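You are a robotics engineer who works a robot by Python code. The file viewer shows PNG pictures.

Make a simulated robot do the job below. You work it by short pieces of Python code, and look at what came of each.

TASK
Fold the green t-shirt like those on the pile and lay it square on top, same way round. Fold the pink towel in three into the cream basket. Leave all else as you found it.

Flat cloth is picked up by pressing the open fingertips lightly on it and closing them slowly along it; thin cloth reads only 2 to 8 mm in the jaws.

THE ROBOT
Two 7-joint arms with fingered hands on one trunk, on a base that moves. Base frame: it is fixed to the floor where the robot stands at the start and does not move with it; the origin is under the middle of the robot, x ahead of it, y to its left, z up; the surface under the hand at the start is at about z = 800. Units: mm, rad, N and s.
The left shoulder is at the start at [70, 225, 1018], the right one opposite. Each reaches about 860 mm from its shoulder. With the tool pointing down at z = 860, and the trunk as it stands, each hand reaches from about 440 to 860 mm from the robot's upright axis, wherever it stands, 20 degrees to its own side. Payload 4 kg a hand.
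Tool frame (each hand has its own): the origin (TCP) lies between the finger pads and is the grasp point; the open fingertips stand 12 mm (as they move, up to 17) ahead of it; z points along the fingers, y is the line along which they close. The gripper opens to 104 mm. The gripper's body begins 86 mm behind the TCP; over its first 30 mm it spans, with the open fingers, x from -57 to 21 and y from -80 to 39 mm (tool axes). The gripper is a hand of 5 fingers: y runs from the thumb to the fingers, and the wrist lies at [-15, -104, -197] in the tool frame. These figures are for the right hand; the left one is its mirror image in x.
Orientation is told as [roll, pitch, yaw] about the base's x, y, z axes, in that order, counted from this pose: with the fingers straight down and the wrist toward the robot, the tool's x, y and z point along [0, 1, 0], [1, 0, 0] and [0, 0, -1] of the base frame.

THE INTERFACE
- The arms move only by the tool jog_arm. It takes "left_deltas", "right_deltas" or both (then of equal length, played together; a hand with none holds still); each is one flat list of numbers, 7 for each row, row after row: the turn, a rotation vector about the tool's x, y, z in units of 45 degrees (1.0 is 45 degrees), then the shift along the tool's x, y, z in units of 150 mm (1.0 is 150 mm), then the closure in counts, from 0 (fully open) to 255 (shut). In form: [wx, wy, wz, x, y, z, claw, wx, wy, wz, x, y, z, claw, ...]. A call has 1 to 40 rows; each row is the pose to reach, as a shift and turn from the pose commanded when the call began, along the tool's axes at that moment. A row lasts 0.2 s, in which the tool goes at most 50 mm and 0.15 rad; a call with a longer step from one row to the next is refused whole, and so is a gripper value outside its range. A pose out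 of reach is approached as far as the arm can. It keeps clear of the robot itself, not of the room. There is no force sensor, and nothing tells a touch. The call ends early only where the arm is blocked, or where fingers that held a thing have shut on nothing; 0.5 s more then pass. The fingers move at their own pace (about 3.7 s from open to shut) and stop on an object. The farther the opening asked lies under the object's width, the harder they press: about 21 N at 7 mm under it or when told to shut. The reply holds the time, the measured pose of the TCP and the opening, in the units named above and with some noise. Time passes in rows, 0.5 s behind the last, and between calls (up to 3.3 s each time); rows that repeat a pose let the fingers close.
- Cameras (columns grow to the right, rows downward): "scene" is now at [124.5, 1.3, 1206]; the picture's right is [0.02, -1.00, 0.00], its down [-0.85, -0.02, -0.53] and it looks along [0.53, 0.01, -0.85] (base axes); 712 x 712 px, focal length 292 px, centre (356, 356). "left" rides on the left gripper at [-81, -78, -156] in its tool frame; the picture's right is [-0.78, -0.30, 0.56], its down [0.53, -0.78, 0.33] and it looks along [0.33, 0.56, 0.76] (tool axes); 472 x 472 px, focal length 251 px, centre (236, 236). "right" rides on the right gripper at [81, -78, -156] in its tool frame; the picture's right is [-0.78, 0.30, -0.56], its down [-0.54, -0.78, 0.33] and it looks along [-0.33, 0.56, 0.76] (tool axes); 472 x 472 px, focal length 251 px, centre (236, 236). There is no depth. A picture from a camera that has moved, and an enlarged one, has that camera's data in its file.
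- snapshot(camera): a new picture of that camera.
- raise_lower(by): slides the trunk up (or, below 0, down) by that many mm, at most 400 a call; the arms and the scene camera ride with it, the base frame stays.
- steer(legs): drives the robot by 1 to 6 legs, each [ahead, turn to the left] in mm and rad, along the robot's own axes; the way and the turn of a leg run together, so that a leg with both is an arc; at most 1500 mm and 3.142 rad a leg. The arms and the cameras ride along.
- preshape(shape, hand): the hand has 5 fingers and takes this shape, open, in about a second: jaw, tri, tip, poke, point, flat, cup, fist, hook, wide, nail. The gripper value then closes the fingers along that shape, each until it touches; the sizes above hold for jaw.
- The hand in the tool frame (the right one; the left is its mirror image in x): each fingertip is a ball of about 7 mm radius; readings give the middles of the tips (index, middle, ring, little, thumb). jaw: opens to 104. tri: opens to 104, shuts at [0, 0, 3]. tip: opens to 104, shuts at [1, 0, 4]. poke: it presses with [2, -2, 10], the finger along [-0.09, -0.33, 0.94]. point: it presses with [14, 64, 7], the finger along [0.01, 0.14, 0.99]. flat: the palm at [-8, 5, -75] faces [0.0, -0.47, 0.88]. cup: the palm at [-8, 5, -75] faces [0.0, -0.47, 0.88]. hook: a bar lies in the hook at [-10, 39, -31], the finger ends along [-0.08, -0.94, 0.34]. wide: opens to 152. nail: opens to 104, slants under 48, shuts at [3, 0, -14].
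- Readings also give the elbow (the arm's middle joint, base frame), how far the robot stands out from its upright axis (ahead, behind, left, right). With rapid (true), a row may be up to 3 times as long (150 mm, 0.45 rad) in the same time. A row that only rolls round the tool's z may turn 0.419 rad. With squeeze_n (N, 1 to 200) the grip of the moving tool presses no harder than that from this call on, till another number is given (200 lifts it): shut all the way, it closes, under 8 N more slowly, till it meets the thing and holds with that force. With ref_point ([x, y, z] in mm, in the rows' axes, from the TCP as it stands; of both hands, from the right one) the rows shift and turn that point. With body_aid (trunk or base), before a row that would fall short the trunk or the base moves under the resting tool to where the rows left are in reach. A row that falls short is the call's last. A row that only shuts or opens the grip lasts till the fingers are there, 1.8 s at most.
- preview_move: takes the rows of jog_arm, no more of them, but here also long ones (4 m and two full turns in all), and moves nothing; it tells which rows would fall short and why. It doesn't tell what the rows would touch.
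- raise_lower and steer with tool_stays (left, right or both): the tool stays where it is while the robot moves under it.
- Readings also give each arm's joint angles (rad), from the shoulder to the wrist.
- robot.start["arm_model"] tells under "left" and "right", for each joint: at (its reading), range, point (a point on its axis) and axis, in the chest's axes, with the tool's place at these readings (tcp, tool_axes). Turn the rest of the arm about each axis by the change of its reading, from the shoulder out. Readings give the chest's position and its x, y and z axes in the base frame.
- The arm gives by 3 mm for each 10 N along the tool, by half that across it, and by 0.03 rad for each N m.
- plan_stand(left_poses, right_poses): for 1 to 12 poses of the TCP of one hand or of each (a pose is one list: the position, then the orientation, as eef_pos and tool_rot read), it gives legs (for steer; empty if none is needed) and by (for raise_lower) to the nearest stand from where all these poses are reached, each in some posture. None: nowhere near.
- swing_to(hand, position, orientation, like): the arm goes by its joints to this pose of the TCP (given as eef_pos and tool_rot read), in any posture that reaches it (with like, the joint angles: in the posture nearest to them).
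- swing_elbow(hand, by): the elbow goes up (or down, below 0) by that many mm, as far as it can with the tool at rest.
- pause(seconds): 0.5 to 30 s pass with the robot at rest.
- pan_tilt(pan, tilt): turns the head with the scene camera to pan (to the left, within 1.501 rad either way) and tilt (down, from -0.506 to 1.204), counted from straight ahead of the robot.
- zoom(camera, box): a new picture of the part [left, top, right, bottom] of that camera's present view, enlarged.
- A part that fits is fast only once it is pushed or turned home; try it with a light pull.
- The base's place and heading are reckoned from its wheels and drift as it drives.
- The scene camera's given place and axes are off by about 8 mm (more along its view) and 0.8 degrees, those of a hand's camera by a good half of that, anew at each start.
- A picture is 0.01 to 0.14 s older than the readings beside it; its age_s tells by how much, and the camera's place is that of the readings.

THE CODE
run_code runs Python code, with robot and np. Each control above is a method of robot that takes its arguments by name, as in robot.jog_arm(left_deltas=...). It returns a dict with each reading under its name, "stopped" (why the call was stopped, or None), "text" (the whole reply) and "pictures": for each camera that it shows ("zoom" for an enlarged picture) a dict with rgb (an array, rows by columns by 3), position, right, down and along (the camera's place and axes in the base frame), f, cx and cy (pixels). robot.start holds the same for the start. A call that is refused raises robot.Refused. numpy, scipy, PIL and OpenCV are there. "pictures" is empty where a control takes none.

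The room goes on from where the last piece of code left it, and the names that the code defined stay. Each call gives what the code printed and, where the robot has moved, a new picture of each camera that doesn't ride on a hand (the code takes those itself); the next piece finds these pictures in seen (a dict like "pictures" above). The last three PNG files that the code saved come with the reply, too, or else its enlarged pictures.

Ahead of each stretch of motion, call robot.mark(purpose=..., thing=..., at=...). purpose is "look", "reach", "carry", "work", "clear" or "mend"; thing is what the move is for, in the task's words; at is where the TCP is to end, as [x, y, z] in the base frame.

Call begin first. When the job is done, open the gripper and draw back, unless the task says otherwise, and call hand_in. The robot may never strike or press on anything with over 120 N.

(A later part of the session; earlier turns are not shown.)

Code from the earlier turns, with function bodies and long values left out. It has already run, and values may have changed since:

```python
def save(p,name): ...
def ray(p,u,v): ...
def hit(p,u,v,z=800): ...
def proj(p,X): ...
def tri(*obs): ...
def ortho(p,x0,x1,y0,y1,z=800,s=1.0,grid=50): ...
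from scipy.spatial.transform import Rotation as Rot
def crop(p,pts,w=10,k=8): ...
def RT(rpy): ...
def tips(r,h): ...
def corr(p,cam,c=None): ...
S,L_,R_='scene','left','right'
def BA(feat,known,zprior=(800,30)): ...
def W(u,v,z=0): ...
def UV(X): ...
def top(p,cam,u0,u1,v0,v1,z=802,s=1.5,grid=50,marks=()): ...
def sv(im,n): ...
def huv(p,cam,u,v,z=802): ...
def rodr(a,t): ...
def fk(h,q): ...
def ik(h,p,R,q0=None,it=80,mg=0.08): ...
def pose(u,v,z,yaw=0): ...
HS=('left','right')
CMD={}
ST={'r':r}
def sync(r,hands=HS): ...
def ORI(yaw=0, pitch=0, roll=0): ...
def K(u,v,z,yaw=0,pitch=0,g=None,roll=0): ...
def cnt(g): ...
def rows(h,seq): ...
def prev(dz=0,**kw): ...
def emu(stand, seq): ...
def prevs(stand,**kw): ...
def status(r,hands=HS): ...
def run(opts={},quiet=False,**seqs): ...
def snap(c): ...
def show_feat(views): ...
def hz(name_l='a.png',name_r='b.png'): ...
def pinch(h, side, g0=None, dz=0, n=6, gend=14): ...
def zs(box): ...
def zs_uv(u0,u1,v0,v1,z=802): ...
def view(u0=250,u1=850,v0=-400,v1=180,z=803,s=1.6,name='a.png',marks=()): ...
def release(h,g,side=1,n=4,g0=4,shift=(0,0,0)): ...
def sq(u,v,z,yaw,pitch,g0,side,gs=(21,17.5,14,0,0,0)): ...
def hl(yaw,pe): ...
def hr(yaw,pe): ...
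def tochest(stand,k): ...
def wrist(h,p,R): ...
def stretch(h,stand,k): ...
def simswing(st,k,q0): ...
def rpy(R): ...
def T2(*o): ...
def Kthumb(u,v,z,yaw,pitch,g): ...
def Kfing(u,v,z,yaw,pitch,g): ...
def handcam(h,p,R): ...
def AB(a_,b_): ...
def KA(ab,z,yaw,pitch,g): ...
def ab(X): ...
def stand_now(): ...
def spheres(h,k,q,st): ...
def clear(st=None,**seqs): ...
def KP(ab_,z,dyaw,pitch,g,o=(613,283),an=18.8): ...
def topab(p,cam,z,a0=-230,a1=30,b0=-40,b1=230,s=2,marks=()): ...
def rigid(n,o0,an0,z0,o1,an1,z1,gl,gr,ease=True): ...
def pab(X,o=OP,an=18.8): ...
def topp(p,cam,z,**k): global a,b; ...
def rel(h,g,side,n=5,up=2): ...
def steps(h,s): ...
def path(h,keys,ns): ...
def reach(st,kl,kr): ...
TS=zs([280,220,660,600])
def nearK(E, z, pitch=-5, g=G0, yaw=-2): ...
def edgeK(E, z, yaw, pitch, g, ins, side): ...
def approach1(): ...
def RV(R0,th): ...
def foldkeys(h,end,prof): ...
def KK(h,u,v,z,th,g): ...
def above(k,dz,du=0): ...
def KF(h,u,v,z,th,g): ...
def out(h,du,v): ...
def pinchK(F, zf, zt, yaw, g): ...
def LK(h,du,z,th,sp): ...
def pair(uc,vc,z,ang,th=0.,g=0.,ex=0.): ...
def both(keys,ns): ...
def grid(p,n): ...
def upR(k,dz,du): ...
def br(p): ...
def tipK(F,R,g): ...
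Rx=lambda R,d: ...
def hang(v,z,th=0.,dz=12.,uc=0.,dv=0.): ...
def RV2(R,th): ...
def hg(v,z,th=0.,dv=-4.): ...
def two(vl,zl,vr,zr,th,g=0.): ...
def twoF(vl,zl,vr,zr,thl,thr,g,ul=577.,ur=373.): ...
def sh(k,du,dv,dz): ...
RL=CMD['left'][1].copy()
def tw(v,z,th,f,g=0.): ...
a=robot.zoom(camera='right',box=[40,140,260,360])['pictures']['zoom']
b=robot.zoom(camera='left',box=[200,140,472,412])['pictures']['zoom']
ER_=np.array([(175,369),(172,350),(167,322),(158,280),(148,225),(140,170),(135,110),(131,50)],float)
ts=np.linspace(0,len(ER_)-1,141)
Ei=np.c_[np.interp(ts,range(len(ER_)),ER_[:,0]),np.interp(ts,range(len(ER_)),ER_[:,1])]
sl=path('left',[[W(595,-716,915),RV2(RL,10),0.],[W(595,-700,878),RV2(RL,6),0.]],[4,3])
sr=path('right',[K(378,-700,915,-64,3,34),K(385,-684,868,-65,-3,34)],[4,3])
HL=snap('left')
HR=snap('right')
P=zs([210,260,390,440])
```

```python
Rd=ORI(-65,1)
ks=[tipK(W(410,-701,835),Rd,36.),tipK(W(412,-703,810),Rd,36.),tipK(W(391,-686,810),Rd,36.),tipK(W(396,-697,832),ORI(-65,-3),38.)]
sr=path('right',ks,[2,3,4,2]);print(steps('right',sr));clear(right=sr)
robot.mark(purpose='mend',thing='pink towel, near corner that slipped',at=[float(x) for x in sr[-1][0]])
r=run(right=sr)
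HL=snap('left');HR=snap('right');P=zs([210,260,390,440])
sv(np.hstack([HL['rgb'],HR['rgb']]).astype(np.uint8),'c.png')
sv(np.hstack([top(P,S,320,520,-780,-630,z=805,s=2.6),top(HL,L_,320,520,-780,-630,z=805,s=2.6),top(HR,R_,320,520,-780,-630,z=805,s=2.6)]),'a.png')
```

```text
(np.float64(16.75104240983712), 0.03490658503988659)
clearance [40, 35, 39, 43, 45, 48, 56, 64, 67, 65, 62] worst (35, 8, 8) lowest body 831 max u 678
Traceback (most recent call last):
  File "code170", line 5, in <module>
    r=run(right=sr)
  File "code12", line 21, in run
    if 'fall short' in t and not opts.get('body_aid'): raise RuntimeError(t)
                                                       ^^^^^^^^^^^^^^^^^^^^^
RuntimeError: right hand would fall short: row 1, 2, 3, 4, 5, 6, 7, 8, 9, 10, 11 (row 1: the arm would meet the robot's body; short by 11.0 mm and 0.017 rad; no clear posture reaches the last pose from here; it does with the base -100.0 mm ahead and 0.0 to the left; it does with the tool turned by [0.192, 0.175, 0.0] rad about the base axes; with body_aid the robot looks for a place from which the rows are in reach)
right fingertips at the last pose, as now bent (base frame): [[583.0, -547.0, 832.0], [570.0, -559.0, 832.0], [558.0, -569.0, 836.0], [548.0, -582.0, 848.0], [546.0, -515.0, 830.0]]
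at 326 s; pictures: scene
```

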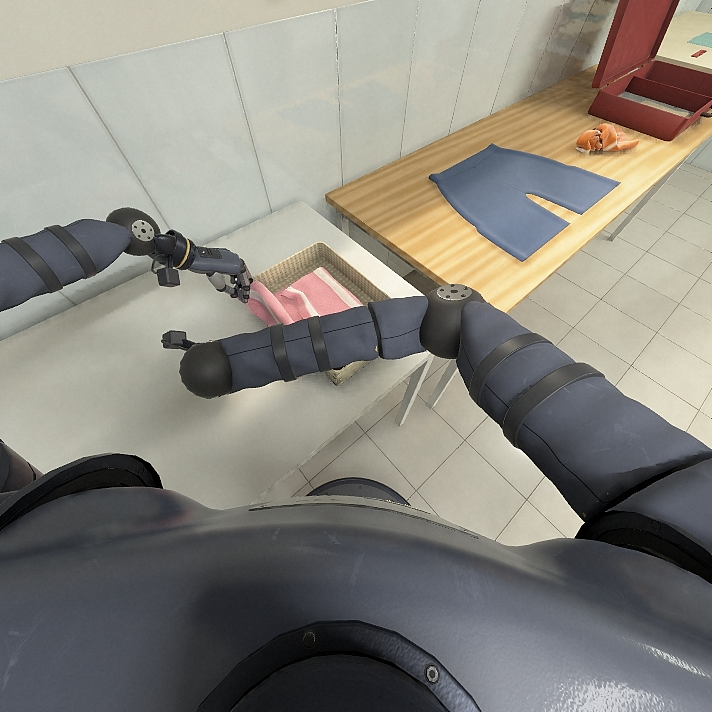

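```python
s0=stand_now()
def poses(yaw):
    Rd=ORI(yaw,2);Rp=ORI(yaw,-5)
    return [tipK(W(410,-701,835),Rd,36.),tipK(W(412,-703,810),Rd,36.),tipK(W(391,-686,810),Rd,36.),tipK(W(400,-705,832),Rp,38.),tipK(W(400,-705,809),Rp,38.),tipK(W(400,-705,809),Rp,6.)]
endL=[W(589,-920,849),RV2(RL,17),0.]
for dh in (0,5,10):
  for cz in (1200,1130):
    st=(s0[0],s0[1],s0[2]+dh,cz);o=[]
    for yaw in (-52,-58,-65,-72):
        t=prevs(st,right=poses(yaw));o.append((yaw,'ok' if 'every row' in t else t[t.find('row'):t.find('row')+22]))
    print(dh,cz,int(stretch('left',st,endL)),o)
```

```text
0 1200 617 [(-52, 'ok'), (-58, 'ok'), (-65, 'row 1, 2, 3, 4, 5, 6 ('), (-72, 'row 1, 2, 3, 4, 5, 6 (')]
0 1130 605 [(-52, 'ok'), (-58, 'ok'), (-65, 'row 3, 4, 5 (row 3: th'), (-72, 'row 1, 2, 3, 4, 5, 6 (')]
5 1200 636 [(-52, 'ok'), (-58, 'ok'), (-65, 'ok'), (-72, 'row 5 (row 5: the arm ')]
5 1130 625 [(-52, 'ok'), (-58, 'ok'), (-65, 'ok'), (-72, 'ok')]
10 1200 656 [(-52, 'ok'), (-58, 'ok'), (-65, 'ok'), (-72, 'ok')]
10 1130 645 [(-52, 'ok'), (-58, 'ok'), (-65, 'ok'), (-72, 'ok')]
at 326 s; pictures: scene
```

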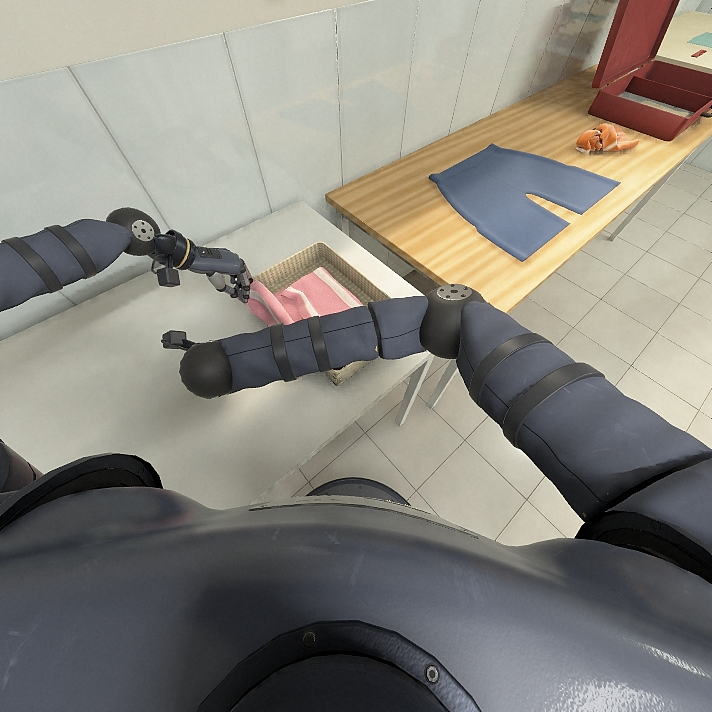

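```python
def poses(yaw):
    Rd=ORI(yaw,2);Rp=ORI(yaw,-5)
    return [tipK(W(412,-708,835),Rd,36.),tipK(W(412,-708,810),Rd,36.),tipK(W(396,-694,810),Rd,36.),tipK(W(396,-710,832),Rp,38.),tipK(W(396,-710,809),Rp,38.),tipK(W(396,-710,810),ORI(yaw,-12),6.)]
for dh in (8,14,20,26):
    st=(s0[0],s0[1],s0[2]+dh,1200);o=[]
    for yaw in (-70,-78,-86):
        t=prevs(st,right=poses(yaw));o.append((yaw,'ok' if 'every row' in t else t[t.find('row'):t.find('row')+60]))
    print(dh,int(stretch('left',st,CMD['left'])),o)
clear((s0[0],s0[1],s0[2]+20,1200),right=poses(-80))
```

```text
8 500 [(-70, 'ok'), (-78, 'ok'), (-86, "row 4, 5, 6 (row 4: the arm would meet the robot's body; sho")]
14 522 [(-70, 'ok'), (-78, 'ok'), (-86, 'ok')]
20 544 [(-70, 'ok'), (-78, 'ok'), (-86, 'ok')]
26 568 [(-70, 'ok'), (-78, 'ok'), (-86, 'ok')]
clearance [-2, 15, 29, 28, 44, 54] worst (-2, 8, 8) lowest body 822 max u 678
at 326 s; pictures: scene
```

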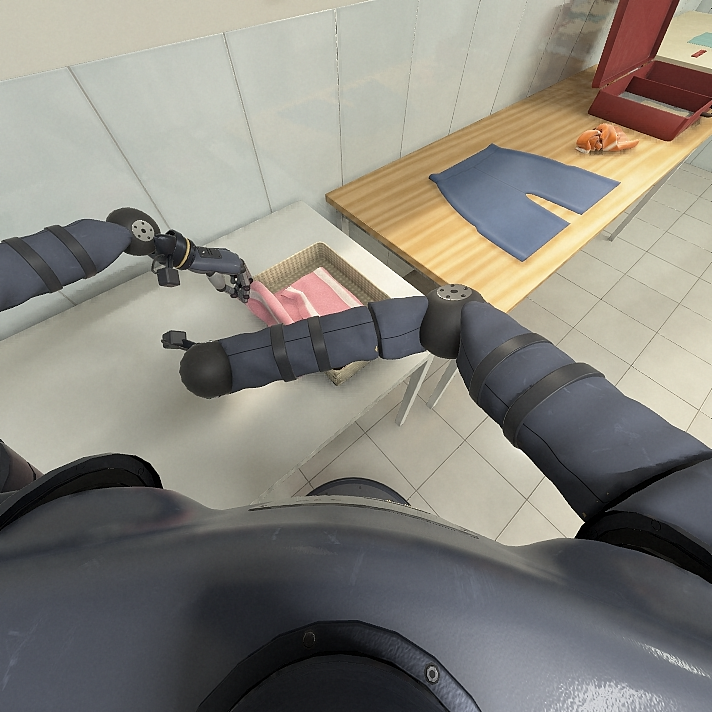

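```python
robot.mark(purpose='mend',thing='pink towel, near corner that slipped',at=[float(x) for x in W(394,-680,812)])
keep={h:list(CMD[h]) for h in HS}
r=robot.steer(legs=[[0.,float(np.radians(12))]],tool_stays='both');sync(r);print(r['stopped'],stand_now());status(r)
print([UV(CMD[h][0]-keep[h][0]) for h in HS])
Rz=lambda d:Rot.from_euler('z',np.radians(d)).as_matrix()
RL2=Rz(-14)@RL
Rd=ORI(-79,1)
ks=[tipK(W(408,-704,836),ORI(-75,1),36.),tipK(W(410,-707,810),Rd,36.),tipK(W(392,-692,810),Rd,36.),tipK(W(394,-703,832),ORI(-80,-3),38.)]
sr=path('right',ks,[3,3,4,2]);kL=[W(597,-700,876),RV2(RL2,6),0.];sl=path('left',[kL,kL],[3,9])
print(steps('right',sr),steps('left',sl));clear(left=sl,right=sr);print(prev(left=sl,right=sr)[:200])
```

```text
None (np.float64(-3.2733179305886893), np.float64(-540.5587991973911), np.float64(-33.373071838306956), 1201.0)
left uvz [ 595.5 -698.5  878.2] err [0. 0. 0.] rot err deg [0. 0. 0.] gap 0.0
   tips [ 585.8 -705.1  874.3] [ 605.1 -705.3  874.5] [ 622.6 -703.1  878.2] [ 593.9 -702.2  878.6] q [1.26, 0.82, -1.48, 1.41, 1.8, -0.9, -0.71]
right uvz [ 385.5 -682.8  868.1] err [0. 0. 0.] rot err deg [0. 0. 0.] gap 31.7
   tips [ 401.1 -702.5  865.2] [ 387.1 -708.7  865.1] [ 370.9 -716.6  869.3] [ 374.5 -659.8  863.6] q [1.23, -0.14, -1.75, 1.7, 0.74, -2.01, 2.34]
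[array([0.5, 1.5, 0.2]), array([0.5, 1.2, 0.1])]
(np.float64(12.364821707441259), 0.06374647858301663) (np.float64(1.3618688508973436), 0.08296538432945809)
clearance [43, 38, 37, 38, 40, 40, 43, 48, 54, 57, 53, 49] worst (37, 8, 8) lowest body 831 max u 707
every row is in reach
left fingertips at the last pose, as now bent (base frame): [[763.0, -505.0, 872.0], [783.0, -505.0, 872.0], [800.0, -503.0, 875.0], [815.0, -505.0, 886.0], [772.0, -503.0, 877.0
at 328 s; pictures: scene
```

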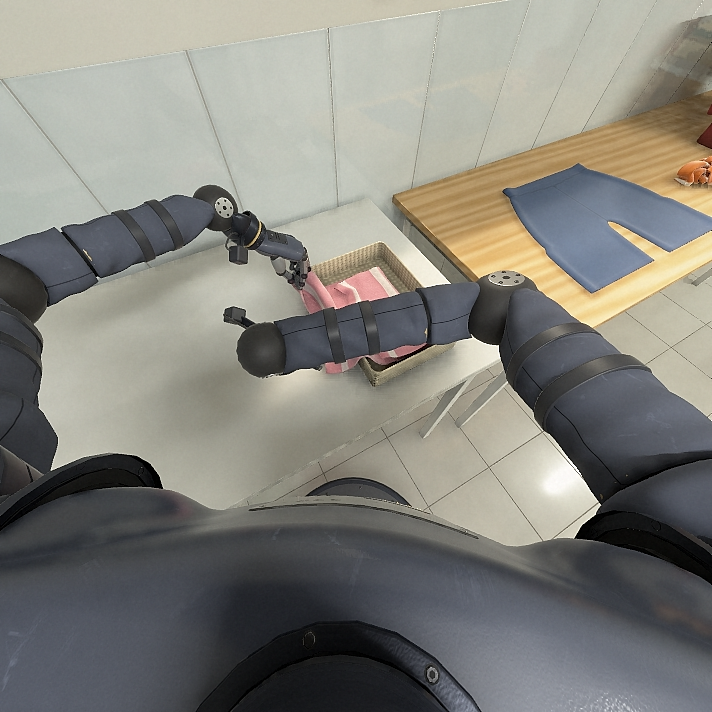

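```python
r=run(left=sl,right=sr)
HL=snap('left');HR=snap('right');P=zs([250,240,450,440])
sv(np.hstack([HL['rgb'],HR['rgb']]).astype(np.uint8),'c.png')
sv(np.hstack([top(P,S,320,520,-780,-630,z=805,s=2.6),top(HL,L_,320,520,-780,-630,z=805,s=2.6),top(HR,R_,320,520,-780,-630,z=805,s=2.6)]),'a.png')
```

```text
left uvz [ 597.3 -699.9  875.8] err [ 0.3  0.1 -0.2] rot err deg [-0.   0.1 -0.2] gap 0.0
   tips [ 586.2 -703.8  872.1] [ 604.8 -708.8  871.9] [ 622.4 -711.1  875.1] [ 594.4 -704.4  877.2] q [1.24, 0.73, -1.41, 1.23, 1.94, -1.1, -1.06]
right uvz [ 389.5 -677.4  834.3] err [ 0.  -0.2 -0.3] rot err deg [-0.  -0.1 -0.2] gap 36.8
   tips [ 400.3 -702.3  831.2] [ 383.1 -705.3  831.5] [ 366.8 -707.5  835.2] [ 384.8 -651.6  830. ] q [1.2, -0.24, -1.8, 1.48, 0.84, -2.01, 2.55]
at 332 s; pictures: scene, c.png, a.png
```

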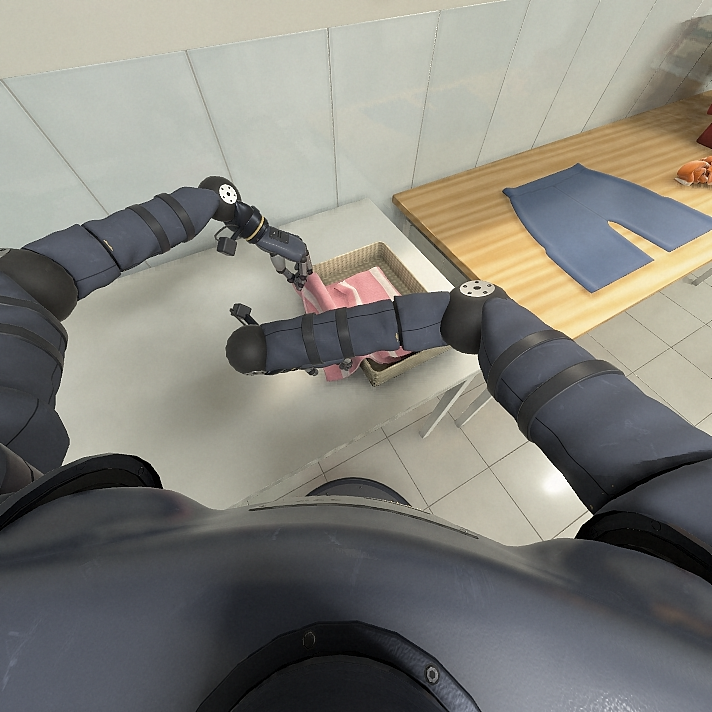

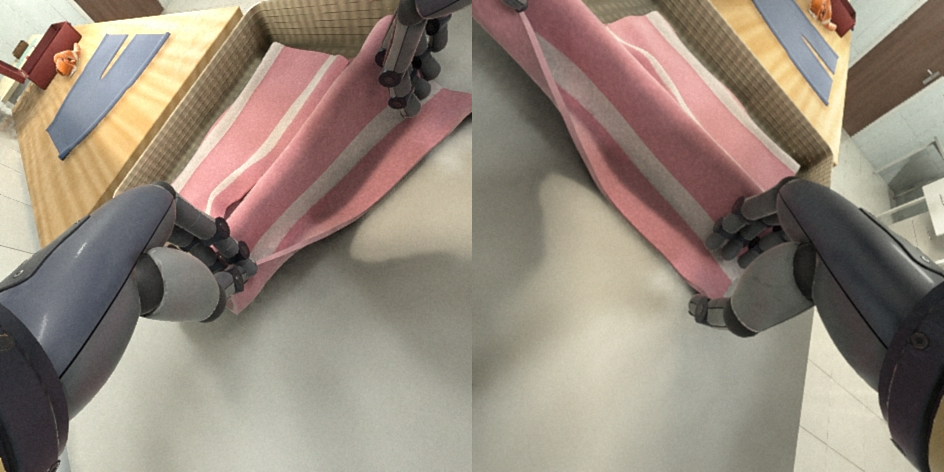

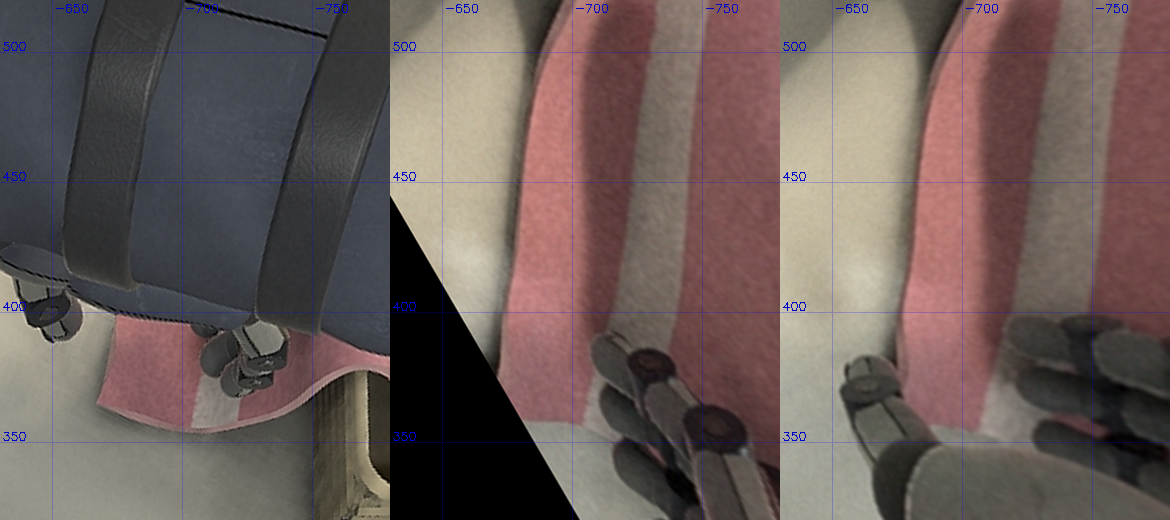

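```python
F=(391.,-709.)
k=pinchK(F,809.5,806.5,-80,36)
sr=path('right',[k],[3])
robot.mark(purpose='mend',thing='pink towel, pinch the near corner again',at=[float(x) for x in k[0]])
r=run(right=sr)
p0=robot.zoom(camera='right',box=[122,180,302,360])['pictures']['zoom']
G=(32,28,24,20.5,17,13.5,0,0,0)
sr=[pinchK(F,810+.3*min(i,6),807.5,-80,g) for i,g in enumerate(G)]
r=run(right=sr)
p1=robot.zoom(camera='right',box=[122,180,302,360])['pictures']['zoom'];p2=robot.zoom(camera='left',box=[352,40,472,160])['pictures']['zoom']
sv(np.hstack([br(p0),br(p1),br(p2)]),'a.png')
```

```text
right uvz [ 386.6 -683.4  814.8] err [0.  0.7 3.4] rot err deg [ 0.3 -0.2 -0.1] gap 35.9
   tips [ 396.9 -707.3  813. ] [ 380.6 -710.6  812.9] [ 364.  -712.6  816.4] [ 382.2 -657.7  810.2] q [1.14, -0.23, -1.82, 1.45, 0.76, -2.01, 2.53]
right uvz [ 388.5 -696.5  813.2] err [-0.3  0.1  0.2] rot err deg [0.3 0.  0. ] gap 7.4
   tips [ 395.9 -709.2  812.3] [ 379.7 -709.1  811.1] [ 363.8 -707.9  814.6] [ 391.3 -695.2  814.5] q [1.22, -0.31, -1.97, 1.4, 0.85, -2.01, 2.61]
at 335 s; pictures: scene, a.png
```

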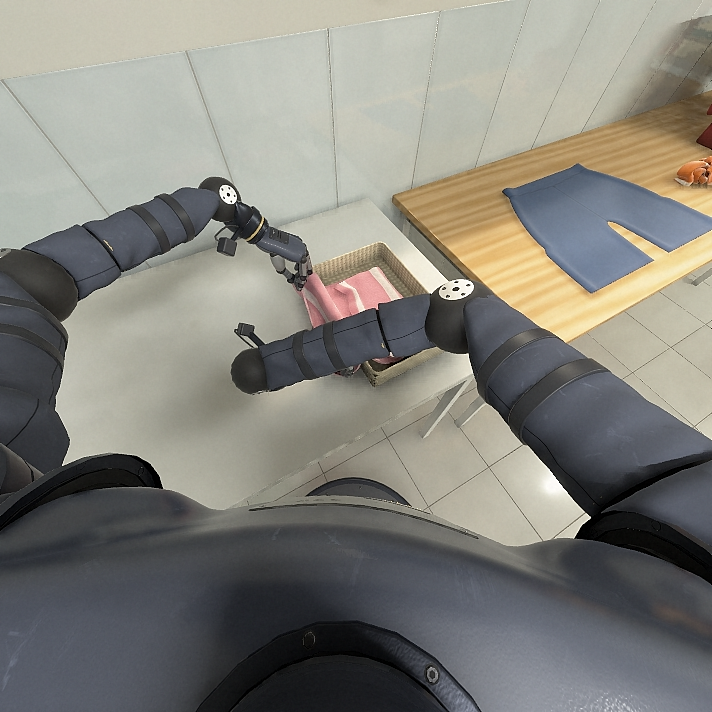

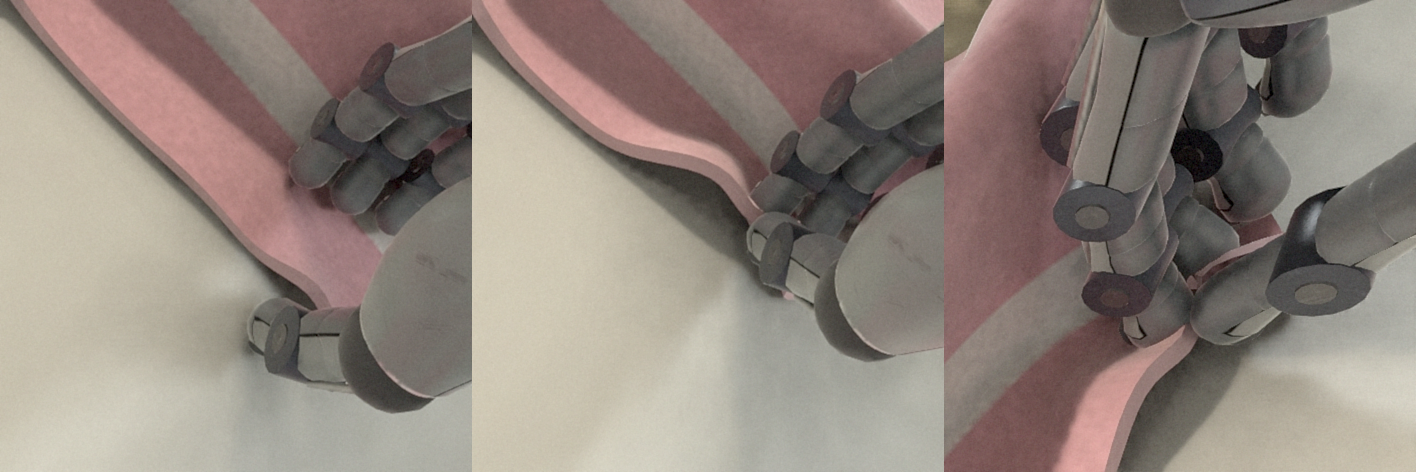

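```python
def lr(l,r_): return {'left':K(*l,0.),'right':K(*r_,0.)}
keysF=[lr((595,-699,885,-111,2),(381,-693,850,-77,-3)),
       lr((593,-710,917,-107,6),(373,-708,910,-73,4)),
       lr((591,-770,955,-103,10),(369,-768,952,-71,10)),
       lr((590,-849,937,-101,10),(368,-847,934,-70,13)),
       lr((590,-902,886,-100,5),(368,-900,884,-70,12)),
       lr((590,-920,848,-100,2),(368,-917,847,-70,9))]
B=both(keysF,[3,2,3,3,3,3]);st=stand_now()
print(steps('left',B['left']),steps('right',B['right']));clear(**B);print([int(stretch('left',st,k)) for k in B['left']]);print(prev(**B)[:400])
```

```text
(np.float64(29.07016778965288), 0.04936035239379525) (np.float64(32.404552927915475), 0.0703456961894082)
clearance [66, 55, 44, 37, 32, 29, 26, 22, 21, 19, 18, 18, 19, 21, 22, 24, 26] worst (18, 8, 8) lowest body 833 max u 703
[538, 533, 528, 523, 519, 522, 531, 544, 558, 575, 591, 603, 615, 624, 631, 636, 639]
every row is in reach
left fingertips at the last pose, as now bent (base frame): [[821.0, -719.0, 843.0], [841.0, -715.0, 845.0], [856.0, -709.0, 848.0], [871.0, -709.0, 860.0], [829.0, -716.0, 849.0]]
right fingertips at the last pose, as now bent (base frame): [[627.0, -778.0, 841.0], [613.0, -786.0, 842.0], [598.0, -794.0, 846.0], [588.0, -807.0, 857.0], [618.0, -770.0, 848.0]]
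at 335 s; pictures: scene
```

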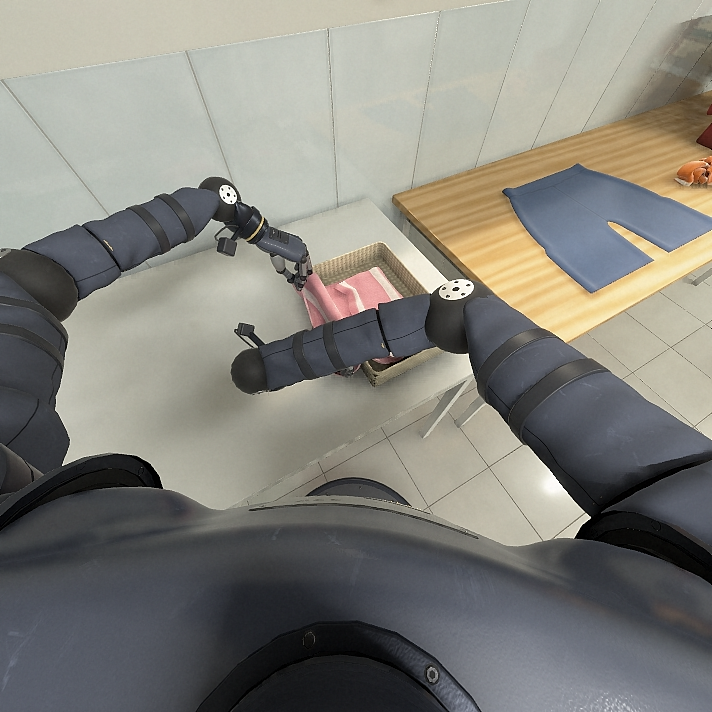

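```python
keysF=[lr((595,-699,885,-111,2),(381,-693,850,-77,-3)),
       lr((593,-710,917,-108,6),(373,-708,910,-72,4)),
       lr((591,-770,953,-104,9),(369,-768,950,-69,10)),
       lr((590,-846,934,-102,7),(368,-844,931,-68,13)),
       lr((590,-896,885,-101,2),(368,-894,883,-68,12)),
       lr((590,-912,848,-101,-2),(368,-909,847,-68,9))]
B=both(keysF,[3,2,3,3,3,3]);clear(**B)
robot.mark(purpose='work',thing='pink towel, fold the last third in',at=[float(x) for x in B['right'][-1][0]])
r=run(**B)
P=zs([270,200,490,420]);grid(P,'b.png');HL=snap('left');HR=snap('right')
sv(np.hstack([HL['rgb'],HR['rgb']]).astype(np.uint8),'c.png')
sv(np.hstack([top(P,S,300,680,-990,-730,z=826,s=1.6),top(HL,L_,300,680,-990,-730,z=826,s=1.6),top(HR,R_,300,680,-990,-730,z=826,s=1.6)]),'a.png')
```

```text
clearance [66, 55, 44, 38, 36, 33, 30, 27, 26, 25, 24, 25, 26, 28, 30, 32, 34] worst (24, 8, 8) lowest body 833 max u 703
left uvz [ 590.1 -911.6  847.4] err [ 0.1  0.4 -0.6] rot err deg [ 0.3 -0.2  0.2] gap 0.0
   tips [ 580.3 -918.   843.6] [ 599.5 -918.9  844.2] [ 617.  -917.3  848. ] [ 588.2 -916.6  849. ] q [1.26, 0.07, -1.36, 0.49, 1.82, -0.94, -0.99]
right uvz [ 368.  -908.5  847. ] err [-0.   0.5  0. ] rot err deg [-0.1 -0.1 -0.1] gap 3.9
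   tips [ 377.6 -915.3  840.4] [ 359.6 -918.6  843.2] [ 344.8 -922.6  845.2] [ 371.5 -906.5  847.3] q [1.43, 0.48, -1.84, 1.8, 0.91, -1.49, 2.06]
at 339 s; pictures: scene, b.png, c.png, a.png
```

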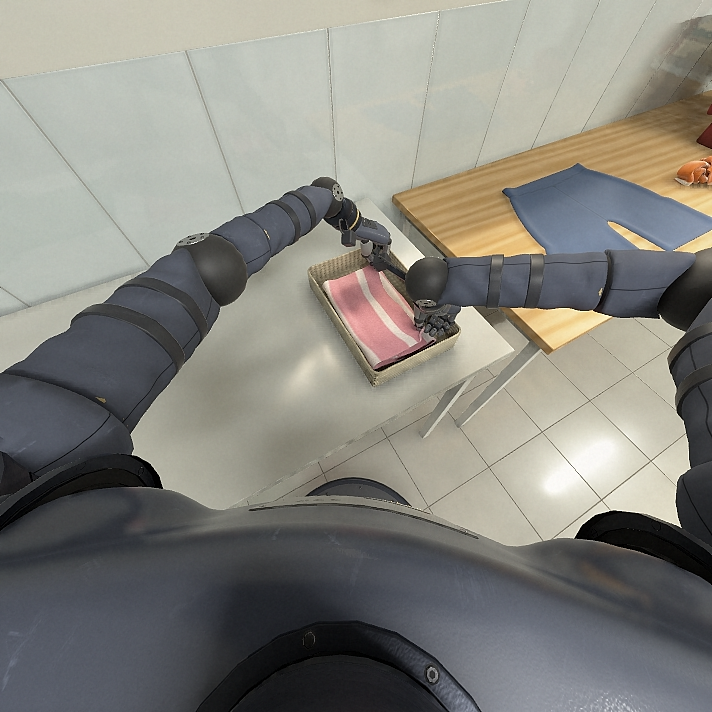

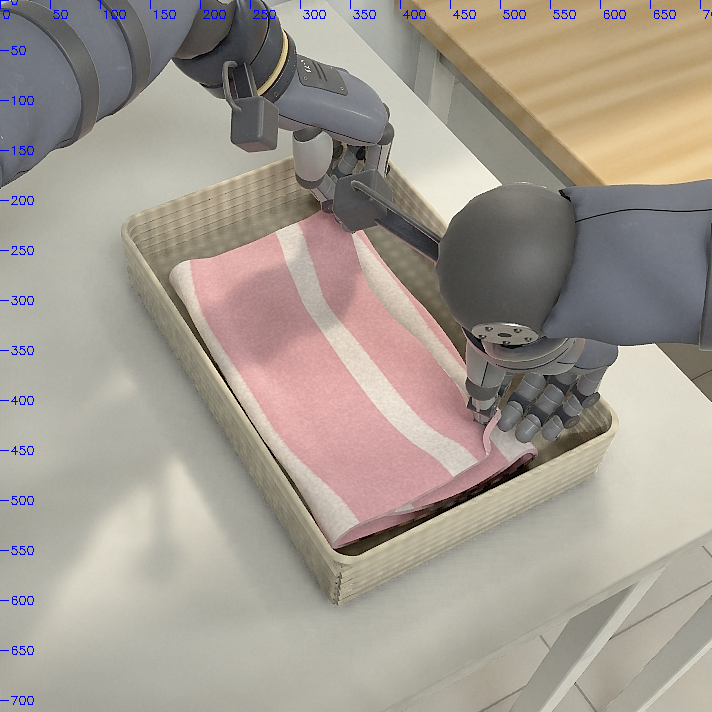

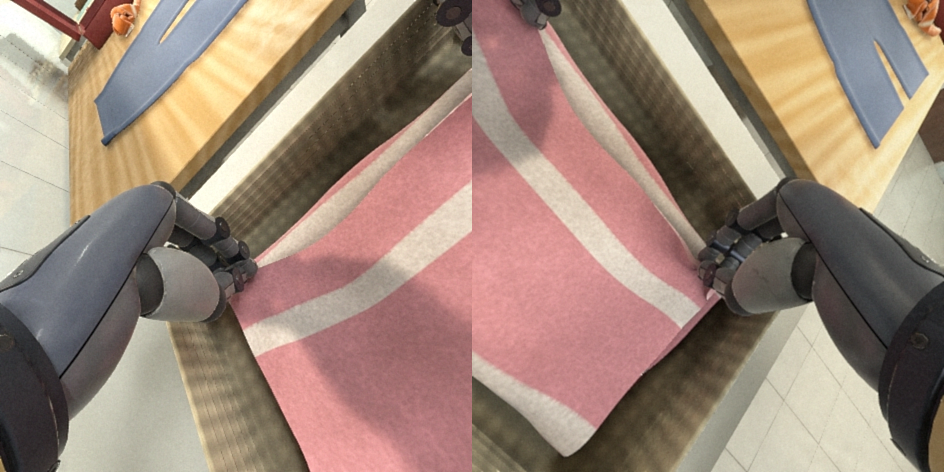

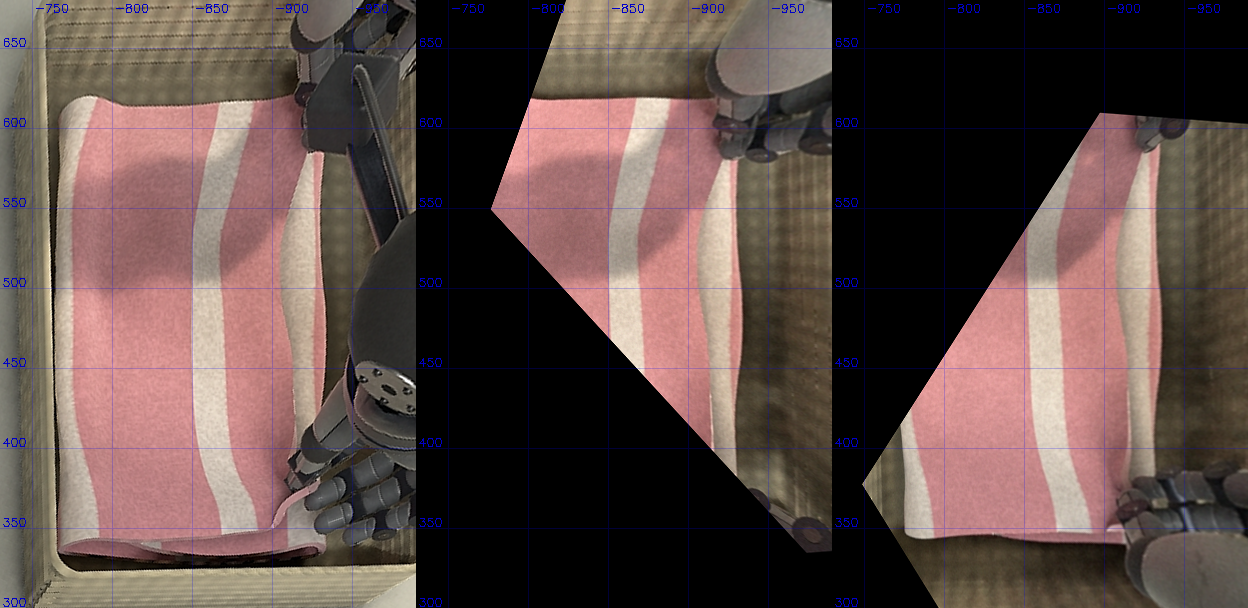

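```python
B=both([lr((590,-920,844,-101,-5),(367,-917,843,-68,7))],[2])
robot.mark(purpose='work',thing='pink towel, fold the last third in',at=[float(x) for x in B['right'][-1][0]])
r=run(**B,quiet=True)
def lg(l,r_,g): return {'left':K(*l,g),'right':K(*r_,g)}
B=both([lg((590,-921,846,-101,-6),(367,-917,845,-68,6),18.),lg((590,-926,858,-101,-8),(367,-923,858,-68,4),20.),lg((590,-915,900,-100,-8),(368,-915,900,-67,0),26.)],[4,2,2])
for h in HS:
    for k in B[h][:4]: k[2]=18.
clear(**B)
robot.mark(purpose='clear',thing='pink towel',at=[float(x) for x in B['right'][-1][0]])
r=run(**B)
P=zs([270,200,490,420]);grid(P,'b.png');HL=snap('left');HR=snap('right')
sv(np.hstack([HL['rgb'],HR['rgb']]).astype(np.uint8),'c.png')
sv(np.hstack([top(P,S,300,680,-990,-730,z=826,s=1.6),top(HL,L_,300,680,-990,-730,z=826,s=1.6),top(HR,R_,300,680,-990,-730,z=826,s=1.6)]),'a.png')
```

```text
clearance [41, 41, 41, 42, 44, 46, 46, 47] worst (41, 8, 8) lowest body 857 max u 679
left uvz [ 590.  -914.4  899.4] err [ 0.   0.6 -0.6] rot err deg [ 0.1 -0.2 -0.3] gap 25.3
   tips [ 579.7 -933.8  898.3] [ 597.  -936.3  898.1] [ 613.9 -940.1  902.1] [ 593.6 -894.4  893.9] q [1.3, 0.21, -1.36, 0.73, 1.86, -0.89, -0.89]
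right uvz [ 368.1 -914.7  899.9] err [ 0.1  0.3 -0.1] rot err deg [-0.1  0.2 -0.2] gap 23.2
   tips [ 381.6 -930.6  894.6] [ 365.2 -937.5  895.8] [ 351.5 -944.   899.9] [ 360.1 -894.8  896.7] q [1.52, 0.47, -1.85, 1.91, 0.87, -1.63, 2.12]
at 342 s; pictures: scene, b.png, c.png, a.png
```

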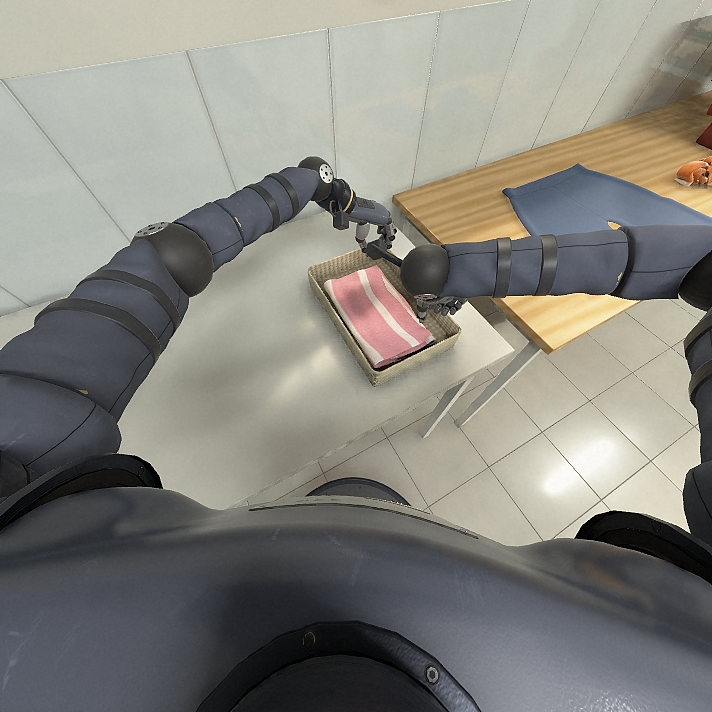

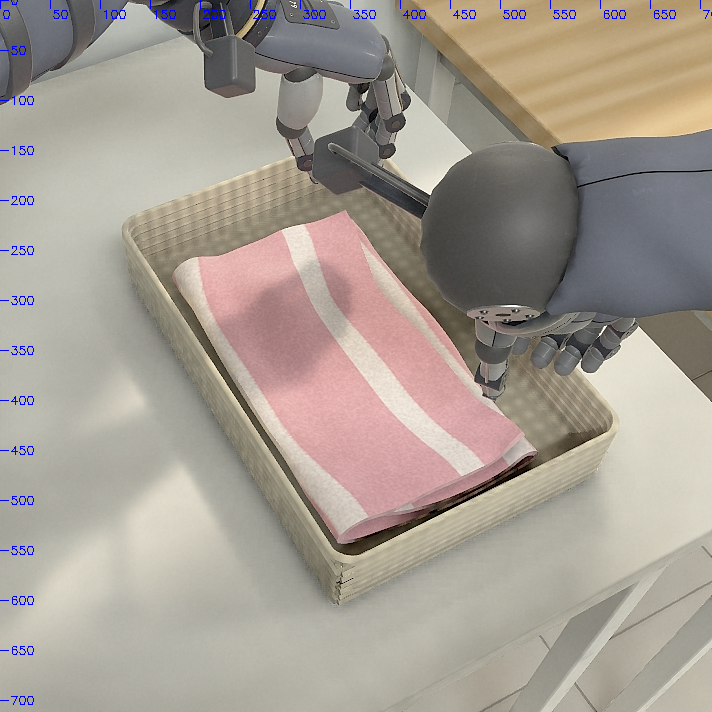

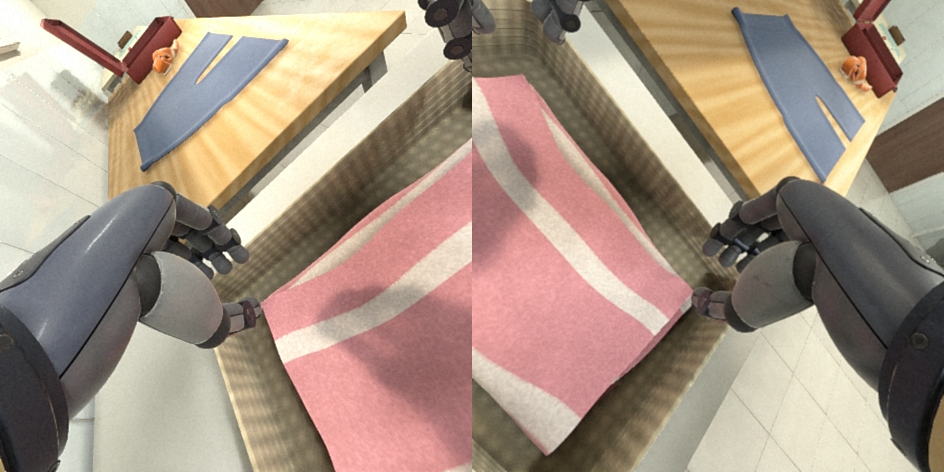

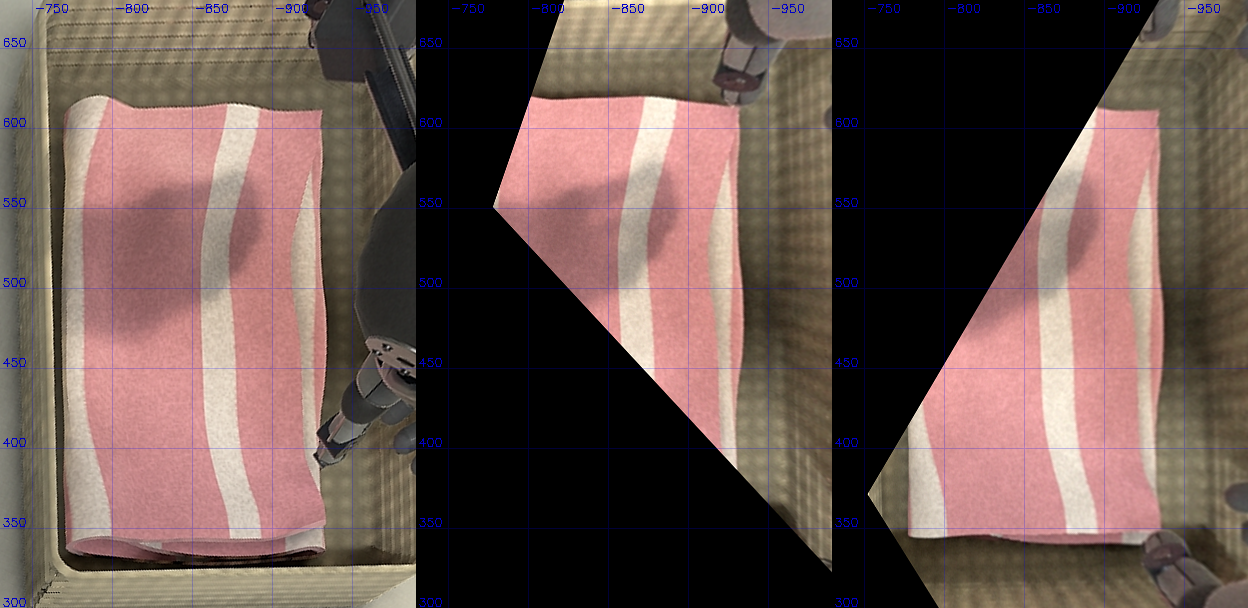

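```python
B=both([lg((560,-850,960,-92,-4),(345,-915,960,-60,0),60.),lg((490,-640,1000,-60,0),(270,-940,1000,-42,0),104.)],[4,9])
print(steps('left',B['left']),steps('right',B['right']));clear(**B)
robot.mark(purpose='clear',thing='pink towel and cream basket',at=[float(x) for x in B['right'][-1][0]])
r=run(**B)
P=zs([290,220,480,410]);save(P,'b.png')
sv(np.hstack([top(P,S,280,700,-1020,-720,z=826,s=1.6),top(P,S,280,700,-1020,-720,z=852,s=1.6),top(TS,S,280,700,-1020,-720,z=852,s=1.6)]),'a.png')
sv(np.hstack([snap('left')['rgb'],snap('right')['rgb']]).astype(np.uint8),'c.png')
```

```text
(np.float64(30.990648413762823), 0.06252651301020014) (np.float64(19.003140420539886), 0.0349065850398868)
clearance [45, 43, 44, 47, 52, 63, 78, 98, 118, 138, 155, 166, 171] worst (43, 8, 8) lowest body 923 max u 667
left uvz [ 490.3 -639.8  999.9] err [ 0.3  0.2 -0.1] rot err deg [-0.1 -0.1 -0.3] gap 97.8
   tips [ 513.6 -692.1  996.8] [ 528.7 -685.2  995.4] [ 544.  -676.6 1000.4] [ 460.2 -587.6  999.4] q [1.58, 1.15, -1.6, 2.25, 1.14, -1.05, 0.76]
right uvz [ 270.4 -939.3 1000.3] err [0.4 0.7 0.3] rot err deg [ 0.1 -0.2  0.1] gap 98.2
   tips [ 317.7 -973.4  997.3] [ 307.4 -987.6  996.2] [  296.8 -1000.4  1000. ] [ 226.5 -900.   998.5] q [1.77, 0.95, -1.8, 2.38, 0.95, -1.46, 1.64]
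at 346 s; pictures: scene, b.png, a.png, c.png
```

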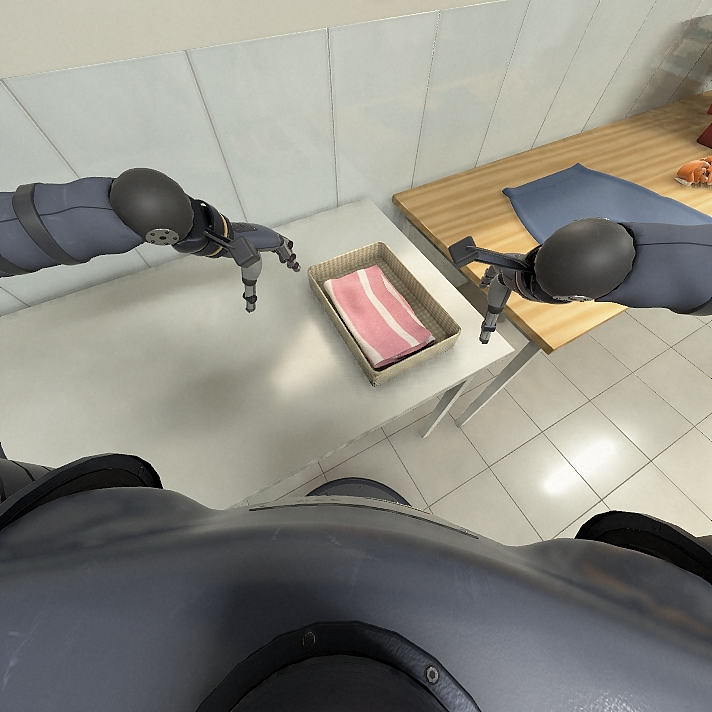

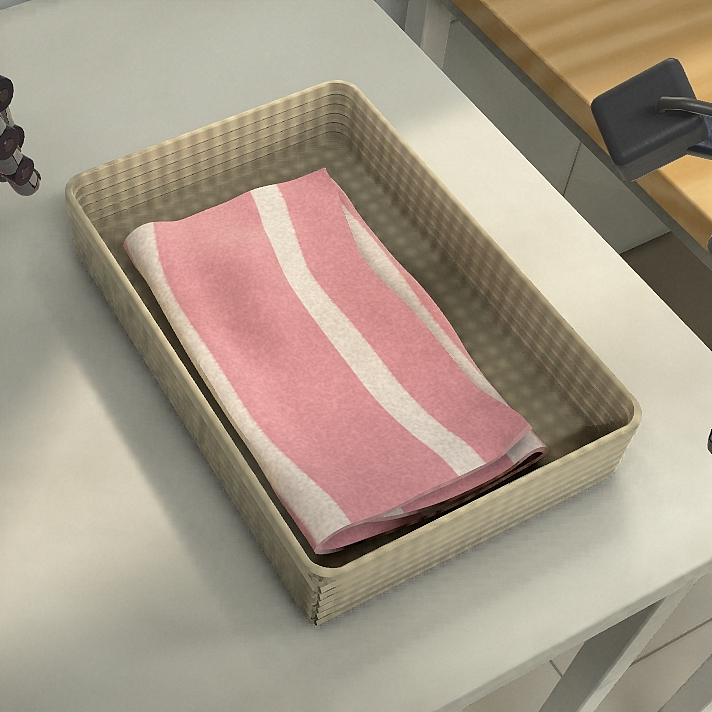

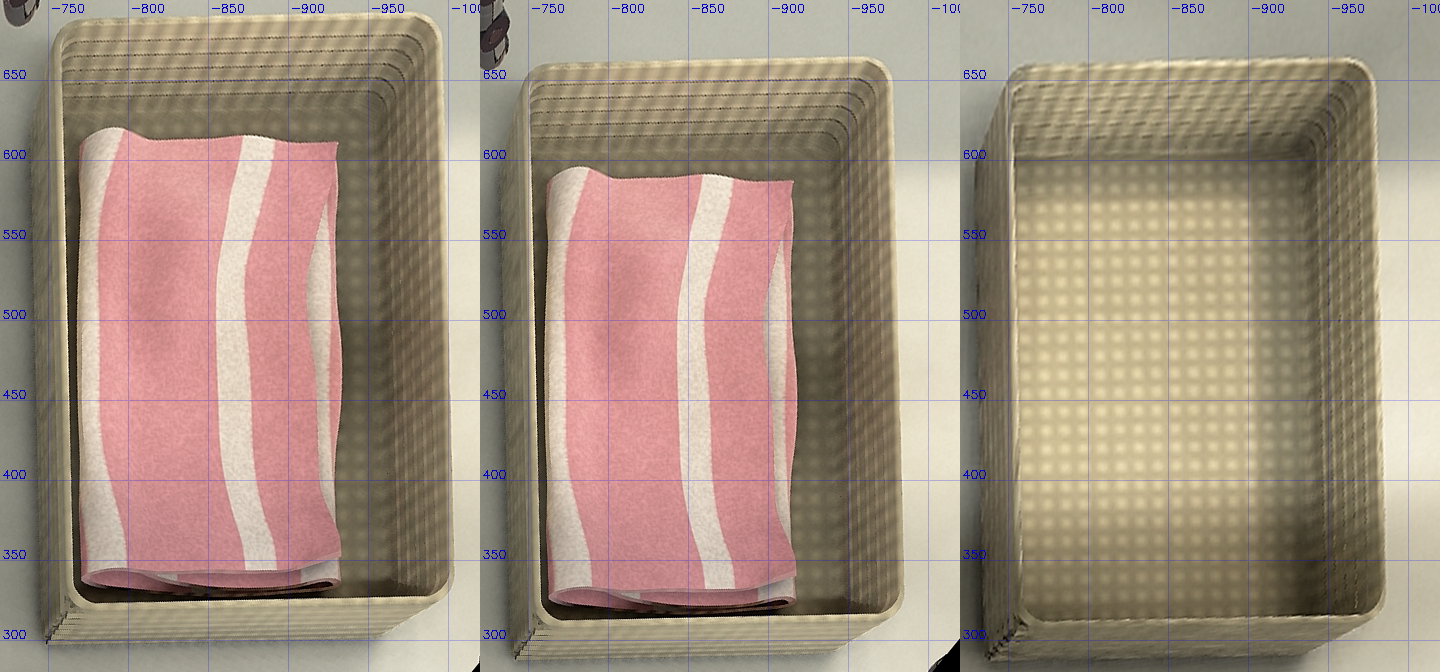

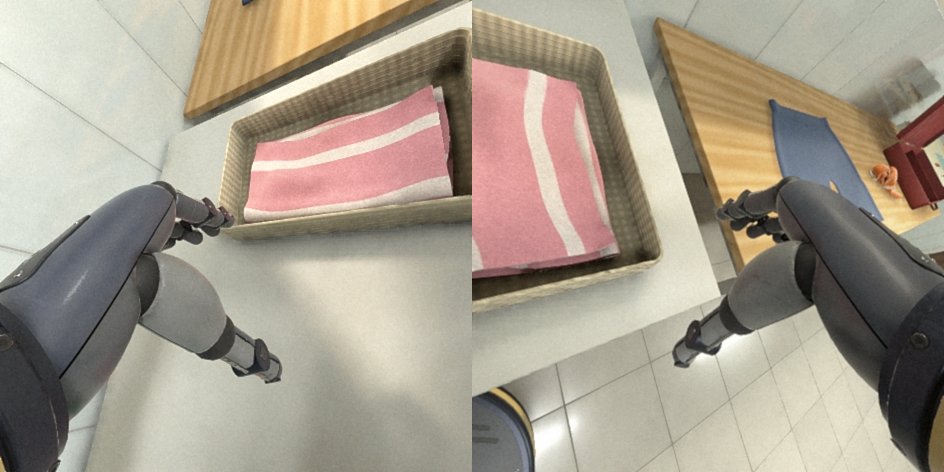

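Request:
hand_in()

```text
Handed in.
```

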